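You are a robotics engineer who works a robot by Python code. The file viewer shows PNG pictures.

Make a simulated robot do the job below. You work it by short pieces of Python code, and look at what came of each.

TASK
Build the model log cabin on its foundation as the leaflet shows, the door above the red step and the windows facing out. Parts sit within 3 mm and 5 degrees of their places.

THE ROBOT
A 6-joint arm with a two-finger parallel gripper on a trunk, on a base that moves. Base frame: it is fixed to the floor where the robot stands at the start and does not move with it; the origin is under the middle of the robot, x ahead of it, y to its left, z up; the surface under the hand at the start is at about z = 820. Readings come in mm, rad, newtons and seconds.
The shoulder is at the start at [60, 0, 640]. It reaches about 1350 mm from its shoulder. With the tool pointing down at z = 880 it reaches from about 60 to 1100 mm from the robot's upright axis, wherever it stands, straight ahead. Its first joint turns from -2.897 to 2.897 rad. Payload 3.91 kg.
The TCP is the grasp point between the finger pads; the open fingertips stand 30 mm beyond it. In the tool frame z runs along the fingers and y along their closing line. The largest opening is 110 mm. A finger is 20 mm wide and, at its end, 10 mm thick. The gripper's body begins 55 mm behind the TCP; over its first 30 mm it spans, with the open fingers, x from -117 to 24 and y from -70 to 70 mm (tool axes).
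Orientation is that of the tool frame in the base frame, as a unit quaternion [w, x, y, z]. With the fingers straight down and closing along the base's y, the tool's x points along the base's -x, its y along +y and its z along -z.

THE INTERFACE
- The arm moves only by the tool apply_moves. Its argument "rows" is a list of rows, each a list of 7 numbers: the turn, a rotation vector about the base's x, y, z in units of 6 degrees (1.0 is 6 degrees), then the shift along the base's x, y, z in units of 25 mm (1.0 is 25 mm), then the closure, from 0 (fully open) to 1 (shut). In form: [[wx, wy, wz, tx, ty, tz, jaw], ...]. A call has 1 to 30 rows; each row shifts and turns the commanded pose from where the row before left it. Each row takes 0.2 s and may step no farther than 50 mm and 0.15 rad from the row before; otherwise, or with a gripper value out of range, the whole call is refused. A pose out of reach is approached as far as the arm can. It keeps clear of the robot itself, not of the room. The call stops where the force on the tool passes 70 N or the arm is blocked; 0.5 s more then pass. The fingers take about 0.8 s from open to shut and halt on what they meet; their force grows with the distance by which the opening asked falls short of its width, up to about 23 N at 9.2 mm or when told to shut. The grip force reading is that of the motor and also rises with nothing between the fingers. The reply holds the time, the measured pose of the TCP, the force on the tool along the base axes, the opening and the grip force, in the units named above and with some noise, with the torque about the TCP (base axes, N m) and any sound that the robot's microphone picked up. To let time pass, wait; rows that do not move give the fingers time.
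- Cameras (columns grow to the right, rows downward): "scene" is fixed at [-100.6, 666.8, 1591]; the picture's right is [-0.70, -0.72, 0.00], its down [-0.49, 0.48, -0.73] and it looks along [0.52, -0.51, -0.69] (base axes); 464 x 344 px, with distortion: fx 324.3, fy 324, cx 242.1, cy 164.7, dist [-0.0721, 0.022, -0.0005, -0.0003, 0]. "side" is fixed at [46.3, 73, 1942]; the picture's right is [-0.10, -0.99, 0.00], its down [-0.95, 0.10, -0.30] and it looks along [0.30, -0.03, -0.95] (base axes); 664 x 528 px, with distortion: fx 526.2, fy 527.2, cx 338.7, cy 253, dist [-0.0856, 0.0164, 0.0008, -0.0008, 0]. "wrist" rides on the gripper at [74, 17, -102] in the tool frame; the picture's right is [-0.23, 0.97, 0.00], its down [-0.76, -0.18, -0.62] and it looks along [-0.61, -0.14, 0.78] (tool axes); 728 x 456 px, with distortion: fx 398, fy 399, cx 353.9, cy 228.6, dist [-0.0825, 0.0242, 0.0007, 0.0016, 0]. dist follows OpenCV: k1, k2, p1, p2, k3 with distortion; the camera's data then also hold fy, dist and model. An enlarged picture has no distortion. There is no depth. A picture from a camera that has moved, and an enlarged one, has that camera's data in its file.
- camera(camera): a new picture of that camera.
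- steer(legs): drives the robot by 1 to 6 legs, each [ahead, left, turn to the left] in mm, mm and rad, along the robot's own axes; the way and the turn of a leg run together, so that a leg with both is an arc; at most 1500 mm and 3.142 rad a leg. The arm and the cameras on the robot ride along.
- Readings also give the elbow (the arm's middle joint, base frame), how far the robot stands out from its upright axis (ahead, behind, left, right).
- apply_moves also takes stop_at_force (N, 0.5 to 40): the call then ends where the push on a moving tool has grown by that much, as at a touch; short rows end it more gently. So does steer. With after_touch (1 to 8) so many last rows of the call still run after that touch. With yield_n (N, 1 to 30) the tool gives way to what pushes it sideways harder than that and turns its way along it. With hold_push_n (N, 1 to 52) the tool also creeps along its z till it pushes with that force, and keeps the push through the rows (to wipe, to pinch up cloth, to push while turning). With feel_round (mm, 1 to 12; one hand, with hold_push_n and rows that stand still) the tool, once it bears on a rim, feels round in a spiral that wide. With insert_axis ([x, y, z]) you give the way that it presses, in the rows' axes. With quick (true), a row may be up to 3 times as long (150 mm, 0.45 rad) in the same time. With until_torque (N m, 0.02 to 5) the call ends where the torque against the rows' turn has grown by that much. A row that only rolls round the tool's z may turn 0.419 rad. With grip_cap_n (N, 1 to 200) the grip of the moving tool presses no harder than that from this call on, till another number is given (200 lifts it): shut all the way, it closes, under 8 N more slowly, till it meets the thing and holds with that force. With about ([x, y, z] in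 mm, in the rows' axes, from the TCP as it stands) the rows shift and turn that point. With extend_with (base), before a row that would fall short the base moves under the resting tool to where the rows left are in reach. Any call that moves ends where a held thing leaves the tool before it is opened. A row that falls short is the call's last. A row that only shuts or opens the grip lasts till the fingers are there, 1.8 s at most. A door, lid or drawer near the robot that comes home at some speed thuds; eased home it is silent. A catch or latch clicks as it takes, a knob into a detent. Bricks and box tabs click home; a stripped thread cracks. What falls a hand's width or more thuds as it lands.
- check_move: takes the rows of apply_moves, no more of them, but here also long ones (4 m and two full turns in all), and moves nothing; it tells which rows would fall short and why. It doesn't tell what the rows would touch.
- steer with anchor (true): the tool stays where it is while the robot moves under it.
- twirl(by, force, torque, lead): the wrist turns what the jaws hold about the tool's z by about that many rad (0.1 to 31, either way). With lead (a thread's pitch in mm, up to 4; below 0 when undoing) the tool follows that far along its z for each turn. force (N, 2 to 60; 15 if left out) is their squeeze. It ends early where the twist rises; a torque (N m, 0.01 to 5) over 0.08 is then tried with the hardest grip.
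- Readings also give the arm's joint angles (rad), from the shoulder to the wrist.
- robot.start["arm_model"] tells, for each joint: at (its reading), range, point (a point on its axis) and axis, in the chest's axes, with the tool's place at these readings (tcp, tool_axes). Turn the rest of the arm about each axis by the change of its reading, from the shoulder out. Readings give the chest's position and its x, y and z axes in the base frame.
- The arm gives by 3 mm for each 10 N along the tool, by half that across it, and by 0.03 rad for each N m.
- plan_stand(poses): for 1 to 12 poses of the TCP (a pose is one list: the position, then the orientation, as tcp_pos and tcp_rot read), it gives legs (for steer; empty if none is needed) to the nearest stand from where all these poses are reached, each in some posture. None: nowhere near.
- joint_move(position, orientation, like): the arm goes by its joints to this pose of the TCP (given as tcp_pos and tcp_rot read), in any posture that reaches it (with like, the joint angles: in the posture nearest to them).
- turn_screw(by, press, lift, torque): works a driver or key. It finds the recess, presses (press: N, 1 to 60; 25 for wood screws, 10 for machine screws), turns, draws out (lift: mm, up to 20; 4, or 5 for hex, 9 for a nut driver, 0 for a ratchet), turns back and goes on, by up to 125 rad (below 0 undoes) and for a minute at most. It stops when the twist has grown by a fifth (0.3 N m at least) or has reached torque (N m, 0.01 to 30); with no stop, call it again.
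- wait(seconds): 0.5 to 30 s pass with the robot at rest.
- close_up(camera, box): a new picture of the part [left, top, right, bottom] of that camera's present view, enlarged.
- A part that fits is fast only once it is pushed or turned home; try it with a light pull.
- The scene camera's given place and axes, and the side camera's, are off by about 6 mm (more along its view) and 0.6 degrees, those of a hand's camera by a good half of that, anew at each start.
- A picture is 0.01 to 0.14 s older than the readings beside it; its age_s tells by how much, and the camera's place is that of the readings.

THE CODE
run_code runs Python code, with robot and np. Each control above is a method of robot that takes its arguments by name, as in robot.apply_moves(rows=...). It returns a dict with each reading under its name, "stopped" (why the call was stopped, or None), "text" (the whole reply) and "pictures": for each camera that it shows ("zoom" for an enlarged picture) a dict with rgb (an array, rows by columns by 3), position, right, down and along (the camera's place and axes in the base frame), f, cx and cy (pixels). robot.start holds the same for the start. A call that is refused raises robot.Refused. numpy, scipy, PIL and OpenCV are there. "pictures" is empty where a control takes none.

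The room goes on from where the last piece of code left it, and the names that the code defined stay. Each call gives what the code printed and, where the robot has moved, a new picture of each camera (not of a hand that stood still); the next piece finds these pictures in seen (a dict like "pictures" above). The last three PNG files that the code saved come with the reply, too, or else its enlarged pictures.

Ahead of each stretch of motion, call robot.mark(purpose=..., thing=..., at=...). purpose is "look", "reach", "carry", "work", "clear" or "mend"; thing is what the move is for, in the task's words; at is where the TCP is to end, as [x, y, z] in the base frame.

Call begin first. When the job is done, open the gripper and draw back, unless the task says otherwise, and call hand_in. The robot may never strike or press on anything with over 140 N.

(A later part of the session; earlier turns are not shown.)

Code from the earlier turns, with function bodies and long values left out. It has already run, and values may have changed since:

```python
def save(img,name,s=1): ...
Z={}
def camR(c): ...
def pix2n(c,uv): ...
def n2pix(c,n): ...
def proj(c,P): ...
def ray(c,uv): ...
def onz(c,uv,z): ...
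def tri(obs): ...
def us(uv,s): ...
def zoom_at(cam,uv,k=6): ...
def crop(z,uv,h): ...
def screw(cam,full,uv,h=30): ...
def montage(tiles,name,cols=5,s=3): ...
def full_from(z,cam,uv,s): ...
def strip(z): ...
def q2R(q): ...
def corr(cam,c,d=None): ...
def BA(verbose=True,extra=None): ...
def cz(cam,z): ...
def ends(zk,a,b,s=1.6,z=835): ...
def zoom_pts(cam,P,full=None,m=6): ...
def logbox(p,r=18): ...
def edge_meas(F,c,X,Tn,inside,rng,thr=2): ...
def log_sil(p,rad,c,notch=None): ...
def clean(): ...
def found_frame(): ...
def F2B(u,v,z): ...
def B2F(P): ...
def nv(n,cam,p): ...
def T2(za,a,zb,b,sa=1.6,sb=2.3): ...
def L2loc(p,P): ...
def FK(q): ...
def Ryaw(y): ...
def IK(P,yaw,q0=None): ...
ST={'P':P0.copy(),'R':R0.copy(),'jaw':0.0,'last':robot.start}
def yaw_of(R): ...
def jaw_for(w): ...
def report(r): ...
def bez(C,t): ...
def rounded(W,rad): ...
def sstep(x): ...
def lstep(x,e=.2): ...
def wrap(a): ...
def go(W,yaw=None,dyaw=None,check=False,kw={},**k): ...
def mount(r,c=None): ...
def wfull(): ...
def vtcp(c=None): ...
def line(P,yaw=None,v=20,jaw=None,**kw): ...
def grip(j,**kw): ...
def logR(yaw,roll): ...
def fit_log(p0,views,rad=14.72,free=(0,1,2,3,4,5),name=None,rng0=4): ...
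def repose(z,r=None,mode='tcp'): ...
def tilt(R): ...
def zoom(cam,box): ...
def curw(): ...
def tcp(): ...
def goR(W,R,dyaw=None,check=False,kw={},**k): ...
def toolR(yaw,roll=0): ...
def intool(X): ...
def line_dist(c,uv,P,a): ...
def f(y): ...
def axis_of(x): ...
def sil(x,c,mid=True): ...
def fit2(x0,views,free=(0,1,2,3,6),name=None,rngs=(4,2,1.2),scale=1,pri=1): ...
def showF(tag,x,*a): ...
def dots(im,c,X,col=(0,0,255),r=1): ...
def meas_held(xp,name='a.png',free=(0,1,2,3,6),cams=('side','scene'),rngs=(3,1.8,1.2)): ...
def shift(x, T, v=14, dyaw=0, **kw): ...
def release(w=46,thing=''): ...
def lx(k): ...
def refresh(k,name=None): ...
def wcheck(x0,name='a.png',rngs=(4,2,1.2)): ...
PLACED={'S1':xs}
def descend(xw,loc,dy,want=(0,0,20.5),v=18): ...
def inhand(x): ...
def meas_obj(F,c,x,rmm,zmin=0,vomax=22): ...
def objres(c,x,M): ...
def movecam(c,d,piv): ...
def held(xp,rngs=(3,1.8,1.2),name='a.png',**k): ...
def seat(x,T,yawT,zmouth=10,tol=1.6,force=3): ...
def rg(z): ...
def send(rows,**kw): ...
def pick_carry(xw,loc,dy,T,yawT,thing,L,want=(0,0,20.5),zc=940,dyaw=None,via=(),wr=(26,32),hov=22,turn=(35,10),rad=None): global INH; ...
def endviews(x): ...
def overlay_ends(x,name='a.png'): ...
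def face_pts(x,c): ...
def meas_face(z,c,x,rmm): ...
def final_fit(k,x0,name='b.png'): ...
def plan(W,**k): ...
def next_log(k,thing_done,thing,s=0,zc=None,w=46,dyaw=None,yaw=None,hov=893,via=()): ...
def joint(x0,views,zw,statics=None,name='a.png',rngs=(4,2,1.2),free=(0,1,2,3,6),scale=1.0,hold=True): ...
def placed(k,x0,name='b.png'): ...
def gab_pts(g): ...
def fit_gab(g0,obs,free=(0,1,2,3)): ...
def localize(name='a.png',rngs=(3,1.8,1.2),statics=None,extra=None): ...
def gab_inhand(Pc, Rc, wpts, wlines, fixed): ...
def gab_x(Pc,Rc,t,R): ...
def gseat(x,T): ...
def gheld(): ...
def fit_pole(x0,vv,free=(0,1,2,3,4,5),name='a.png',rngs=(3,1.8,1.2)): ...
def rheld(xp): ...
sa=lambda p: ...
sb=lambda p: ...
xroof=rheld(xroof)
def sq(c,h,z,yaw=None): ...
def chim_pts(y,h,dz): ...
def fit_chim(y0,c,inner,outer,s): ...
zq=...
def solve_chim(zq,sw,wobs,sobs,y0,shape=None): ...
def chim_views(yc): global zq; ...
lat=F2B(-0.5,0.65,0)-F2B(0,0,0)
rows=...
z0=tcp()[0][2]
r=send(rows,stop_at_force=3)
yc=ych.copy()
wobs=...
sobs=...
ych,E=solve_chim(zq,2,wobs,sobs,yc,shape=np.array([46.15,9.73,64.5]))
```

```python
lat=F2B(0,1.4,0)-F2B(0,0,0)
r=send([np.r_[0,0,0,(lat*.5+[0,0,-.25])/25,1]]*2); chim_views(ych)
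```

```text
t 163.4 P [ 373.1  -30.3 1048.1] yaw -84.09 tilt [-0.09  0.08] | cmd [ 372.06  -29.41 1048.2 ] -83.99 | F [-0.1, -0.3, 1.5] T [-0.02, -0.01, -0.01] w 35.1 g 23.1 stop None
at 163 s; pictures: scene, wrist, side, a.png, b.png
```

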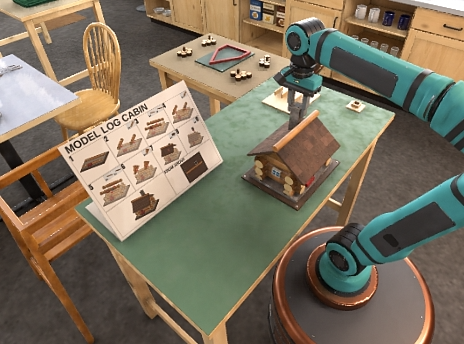

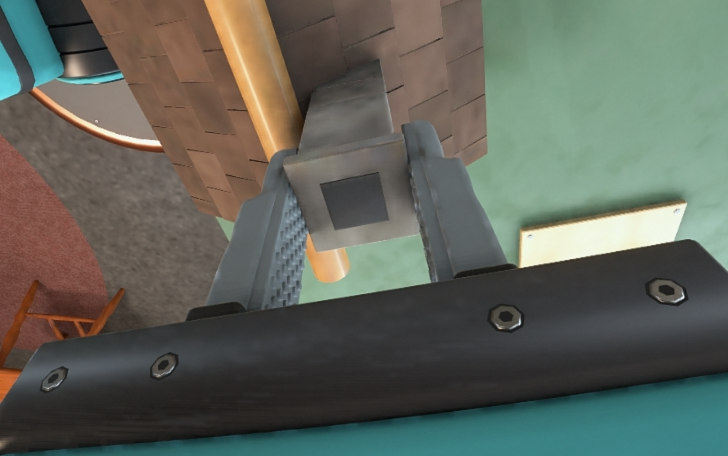

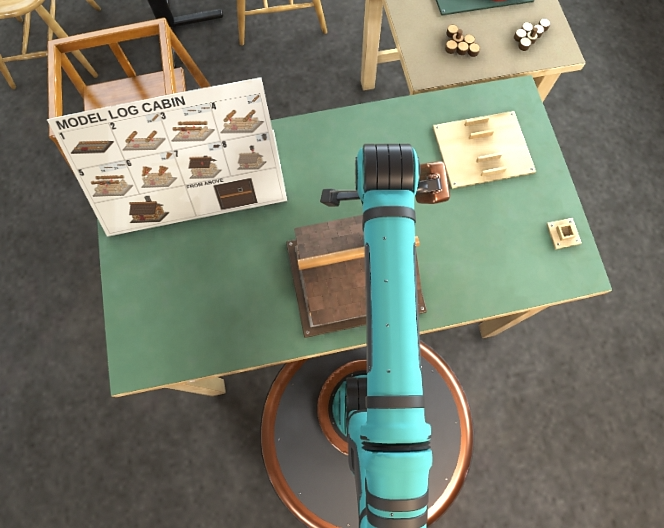

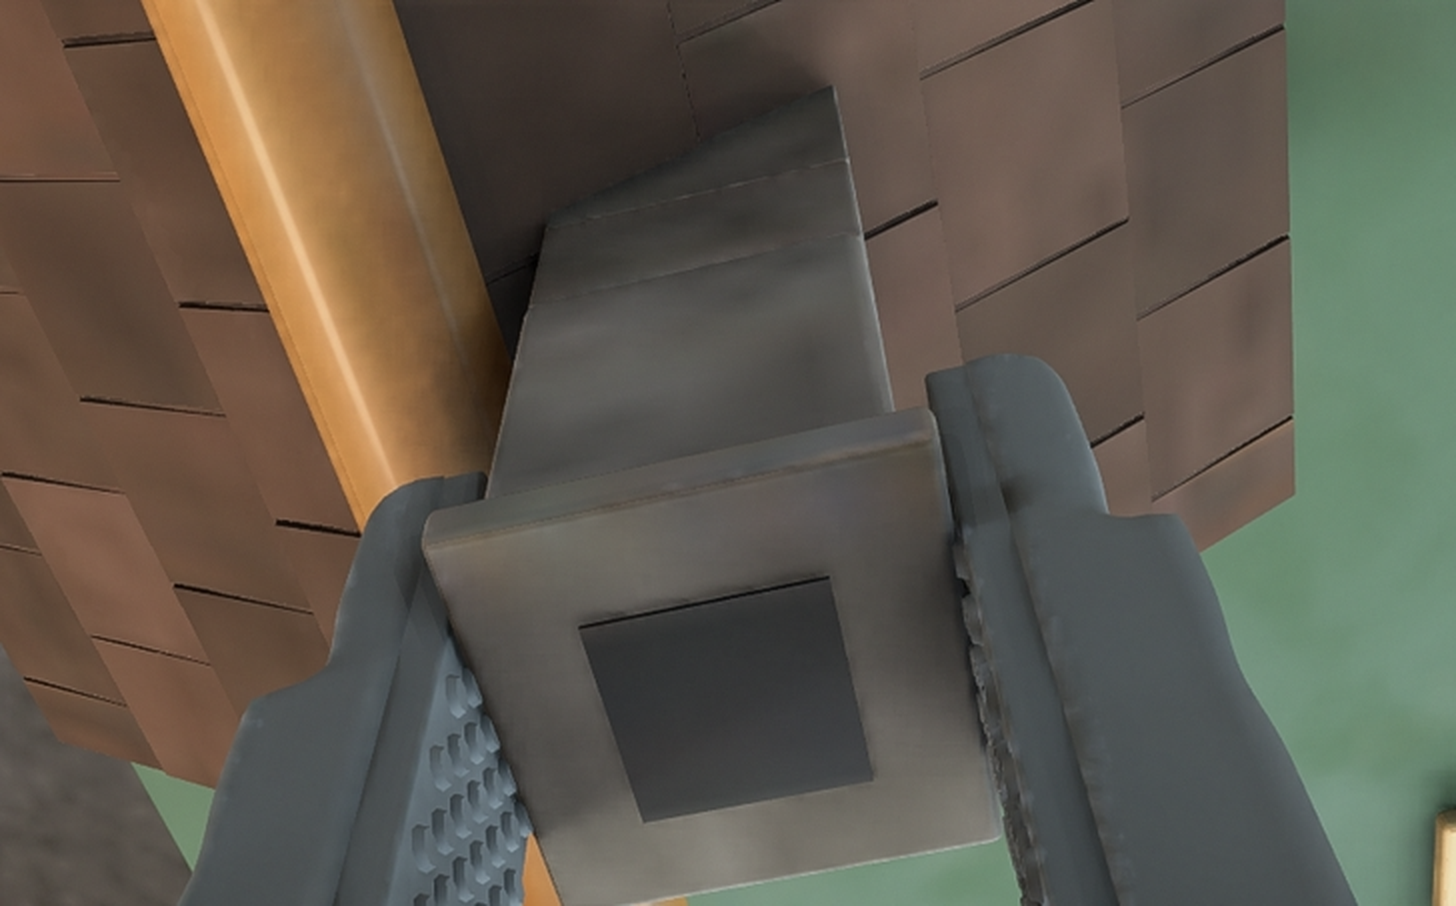

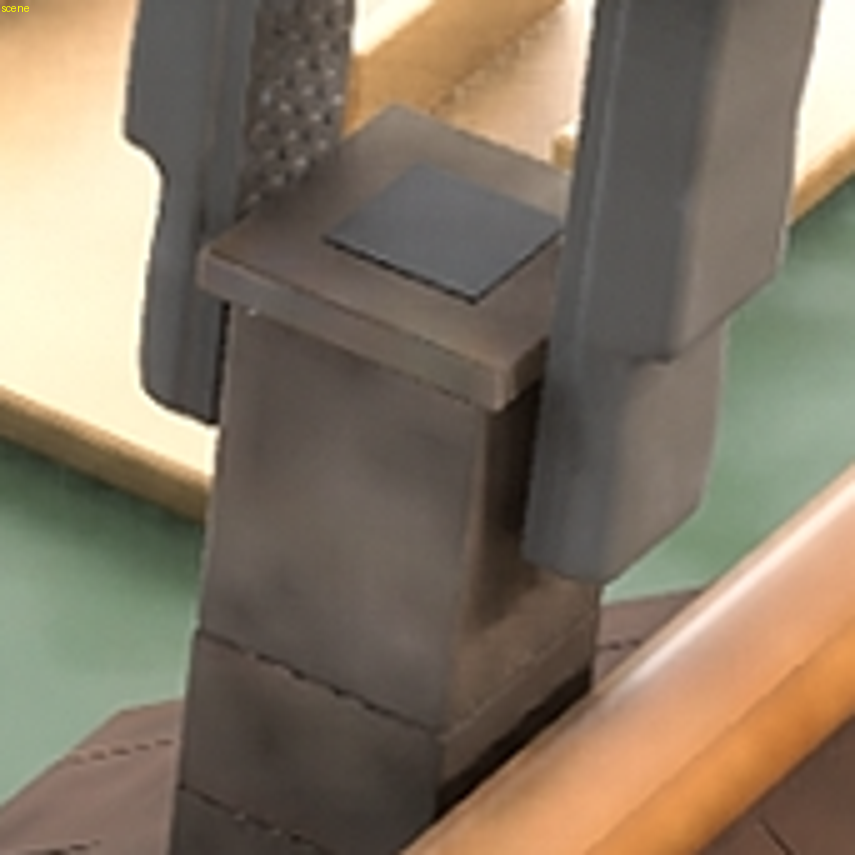

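```python
END=np.array([440,-330,1150.])
robot.mark(purpose='clear',thing='chimney',at=END.tolist())
grip(jaw_for(58))
goR([np.r_[ST['P'][:2],1140],END],ST['R'],jaw=0.0,jw=(45,0),rad=[(50,90)])
xr=rheld(xroof)
Z['e_side']=zoom('side',[280,195,440,340]); save(Z['e_side']['rgb'],'b.png',1.6)
Z['e_scene']=zoom('scene',[235,100,350,215]); save(Z['e_scene']['rgb'],'c.png',2.5)
```

```text
t 164.0 P [ 372.5  -28.7 1047.3] yaw -84.09 tilt [-0.09  0.08] | cmd [ 372.06  -29.41 1048.2 ] -83.99 | F [0.6, -0.3, 0.2] T [0.01, 0.02, 0.01] w 58.3 g 0.1 stop None
t 167.5 P [ 442.3 -330.6 1150.4] yaw -84.09 tilt [-0.01  0.16] | cmd [ 440. -330. 1150.] -83.99 | F [-0.8, -0.5, -0.5] T [-0.02, -0.01, 0.0] w 110.1 g 0.1 stop None
pole F [  0.94  -1.6  991.01] yaw 90.01 pitch -0.07 [231.6    9.96] res 0.09 [110, 107]
at 167 s; pictures: scene, wrist, side, a.png, b.png, c.png
```

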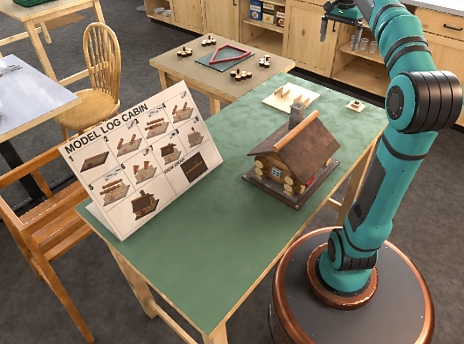

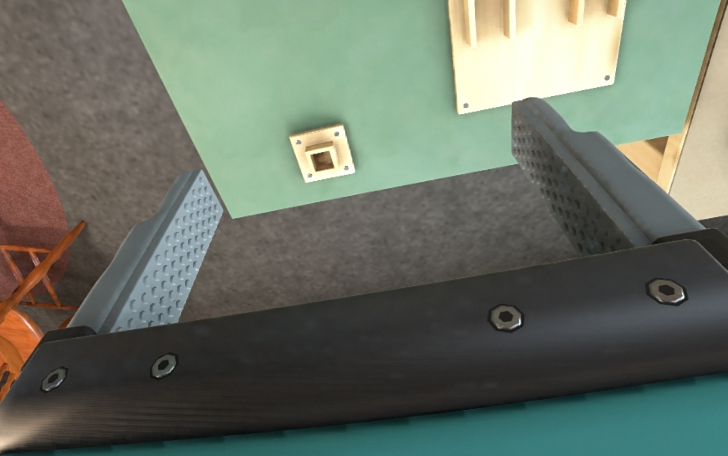

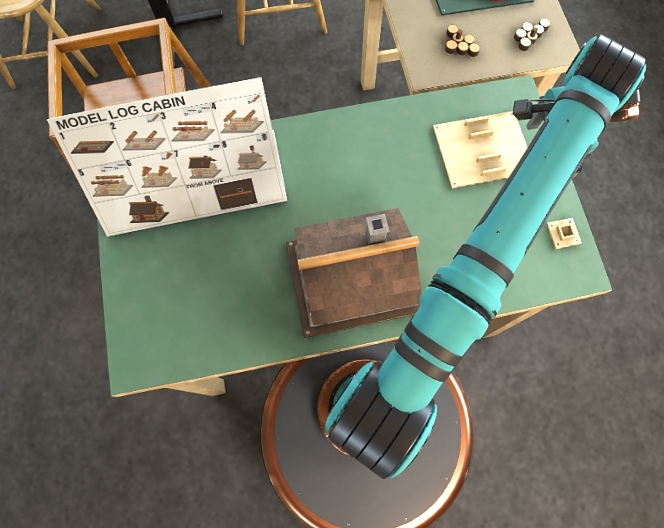

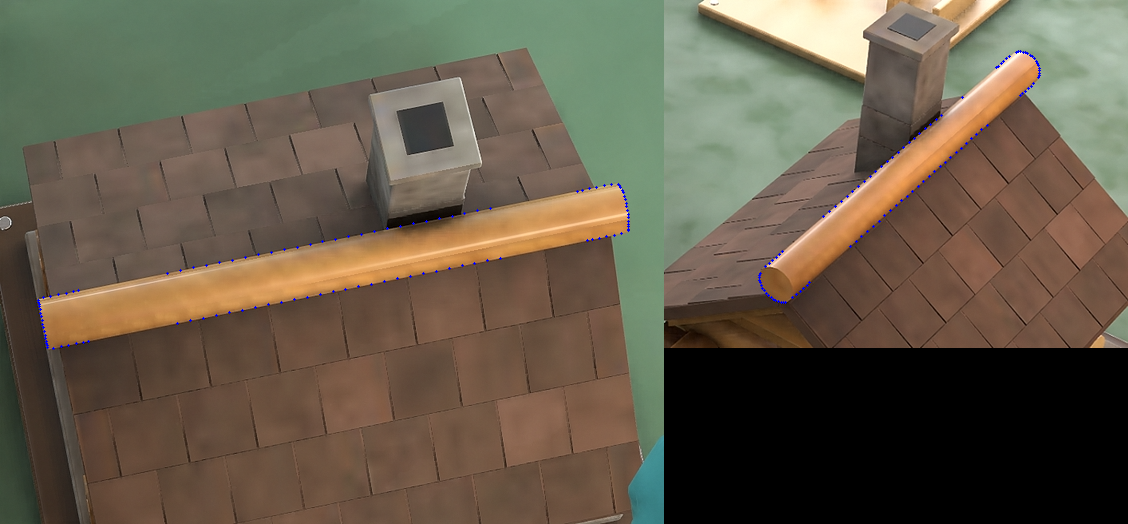

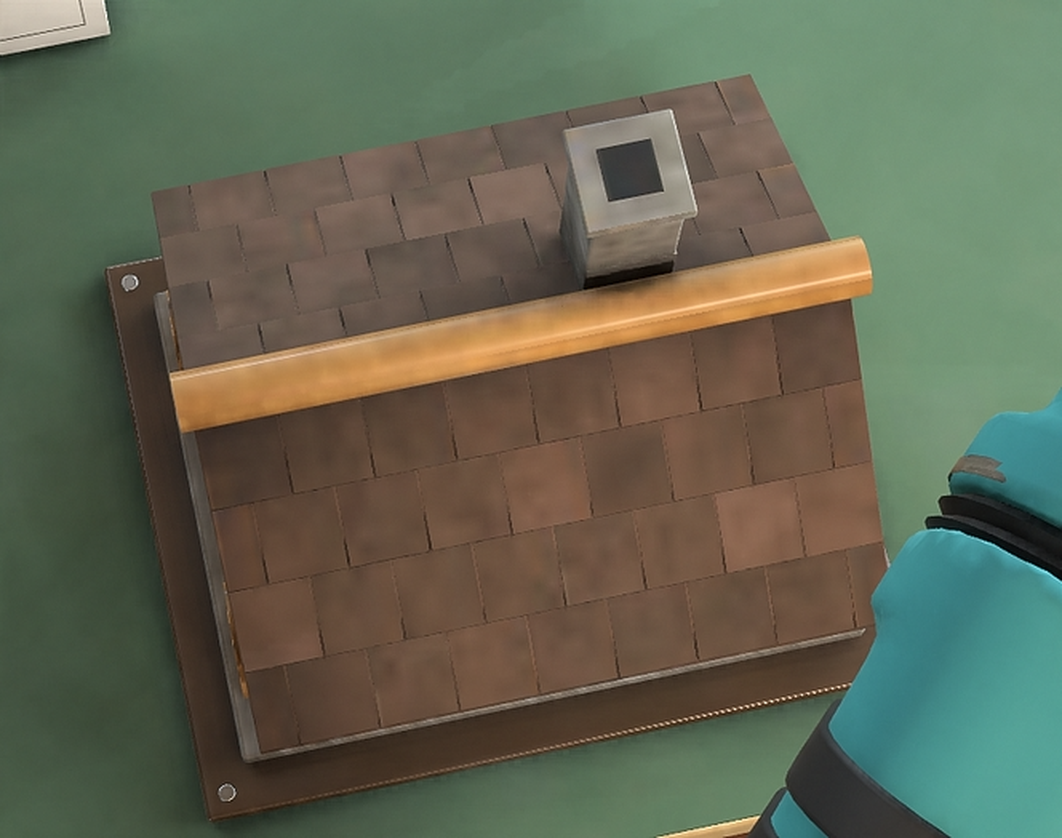

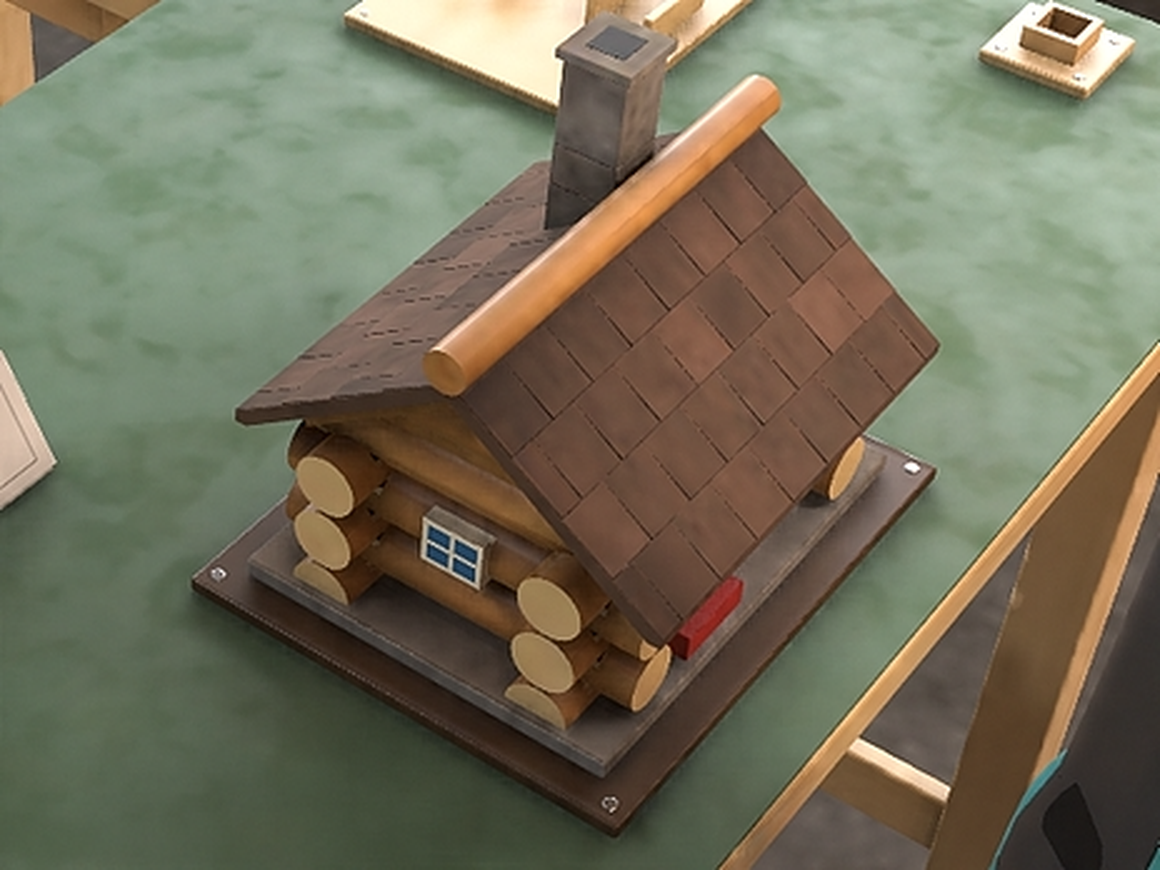

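```python
Ps=[]
for a,b in (((596,149),(586,44)),((651,139),(613,24)),((608,202),(621,60)),((664,191),(647,39))):
    P,e=T2('e_side',a,'e_scene',b,1.6,2.5); Ps.append(P); print(B2F(P)[0],e)
print('chimney top centre',B2F(np.mean(Ps,0)))
z=zoom('scene',[250,145,327,202]); im=z['rgb'].copy(); c=cz('scene',z)
for k in('L1','L2','D1','D2'): dots(im,c,face_pts(PLACED[k],c)[0][::2],r=0)
save(im,'a.png',2.5)
for k,v in PLACED.items(): showF(k,v)
```

```text
[  39.84  -32.21 1044.72] [0.19, 0.19]
[  38.92  -49.91 1045.71] [0.1, 0.1]
[  22.46  -31.84 1044.32] [0.81, 0.81]
[  21.97  -49.81 1045.25] [0.66, 0.66]
chimney top centre [[  30.8   -40.94 1045.  ]]
S1 F [  0.66  80.14 852.64] yaw 0.04 pitch -0.19
S2 F [  0.46 -80.49 852.96] yaw -0.08 pitch -0.04
L1 F [ 55.35  -0.38 867.31] yaw 89.94 pitch -0.08
D1 F [-54.63  -0.58 867.82] yaw -89.93 pitch 0.01
W1 F [  0.53 -80.91 882.77] yaw 0.05 pitch -0.43
W2 F [  0.72  79.76 882.7 ] yaw -0.39 pitch -0.07
L2 F [ 55.62  -1.1  897.34] yaw 89.98 pitch -0.06
D2 F [-54.74  -1.04 897.6 ] yaw -90.15 pitch 0.10
G1 F [  0.31  78.31 911.45] yaw -0.07 pitch -0.54
G2 F [  0.78 -80.3  911.99] yaw -0.28 pitch -0.70
at 167 s; pictures: a.png
```

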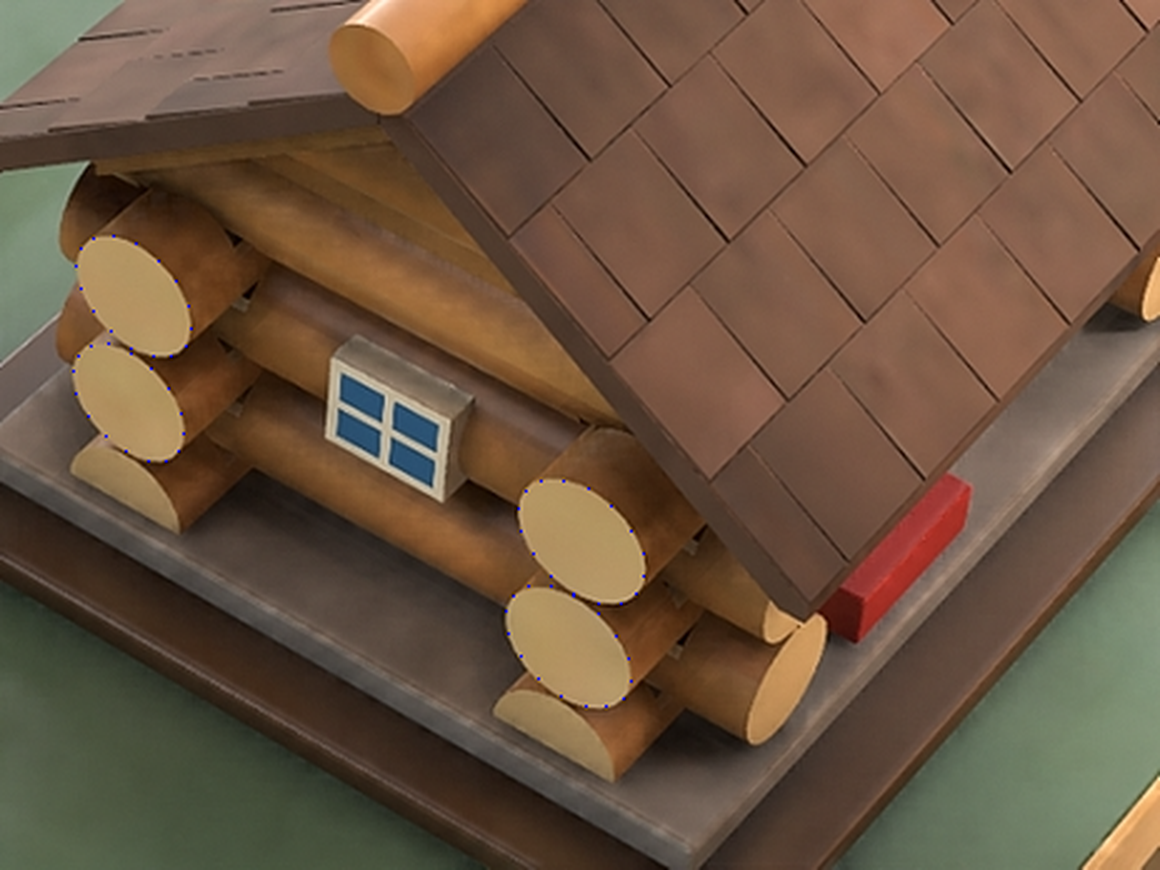

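Request:
hand_in()

```text
Handed in.
```

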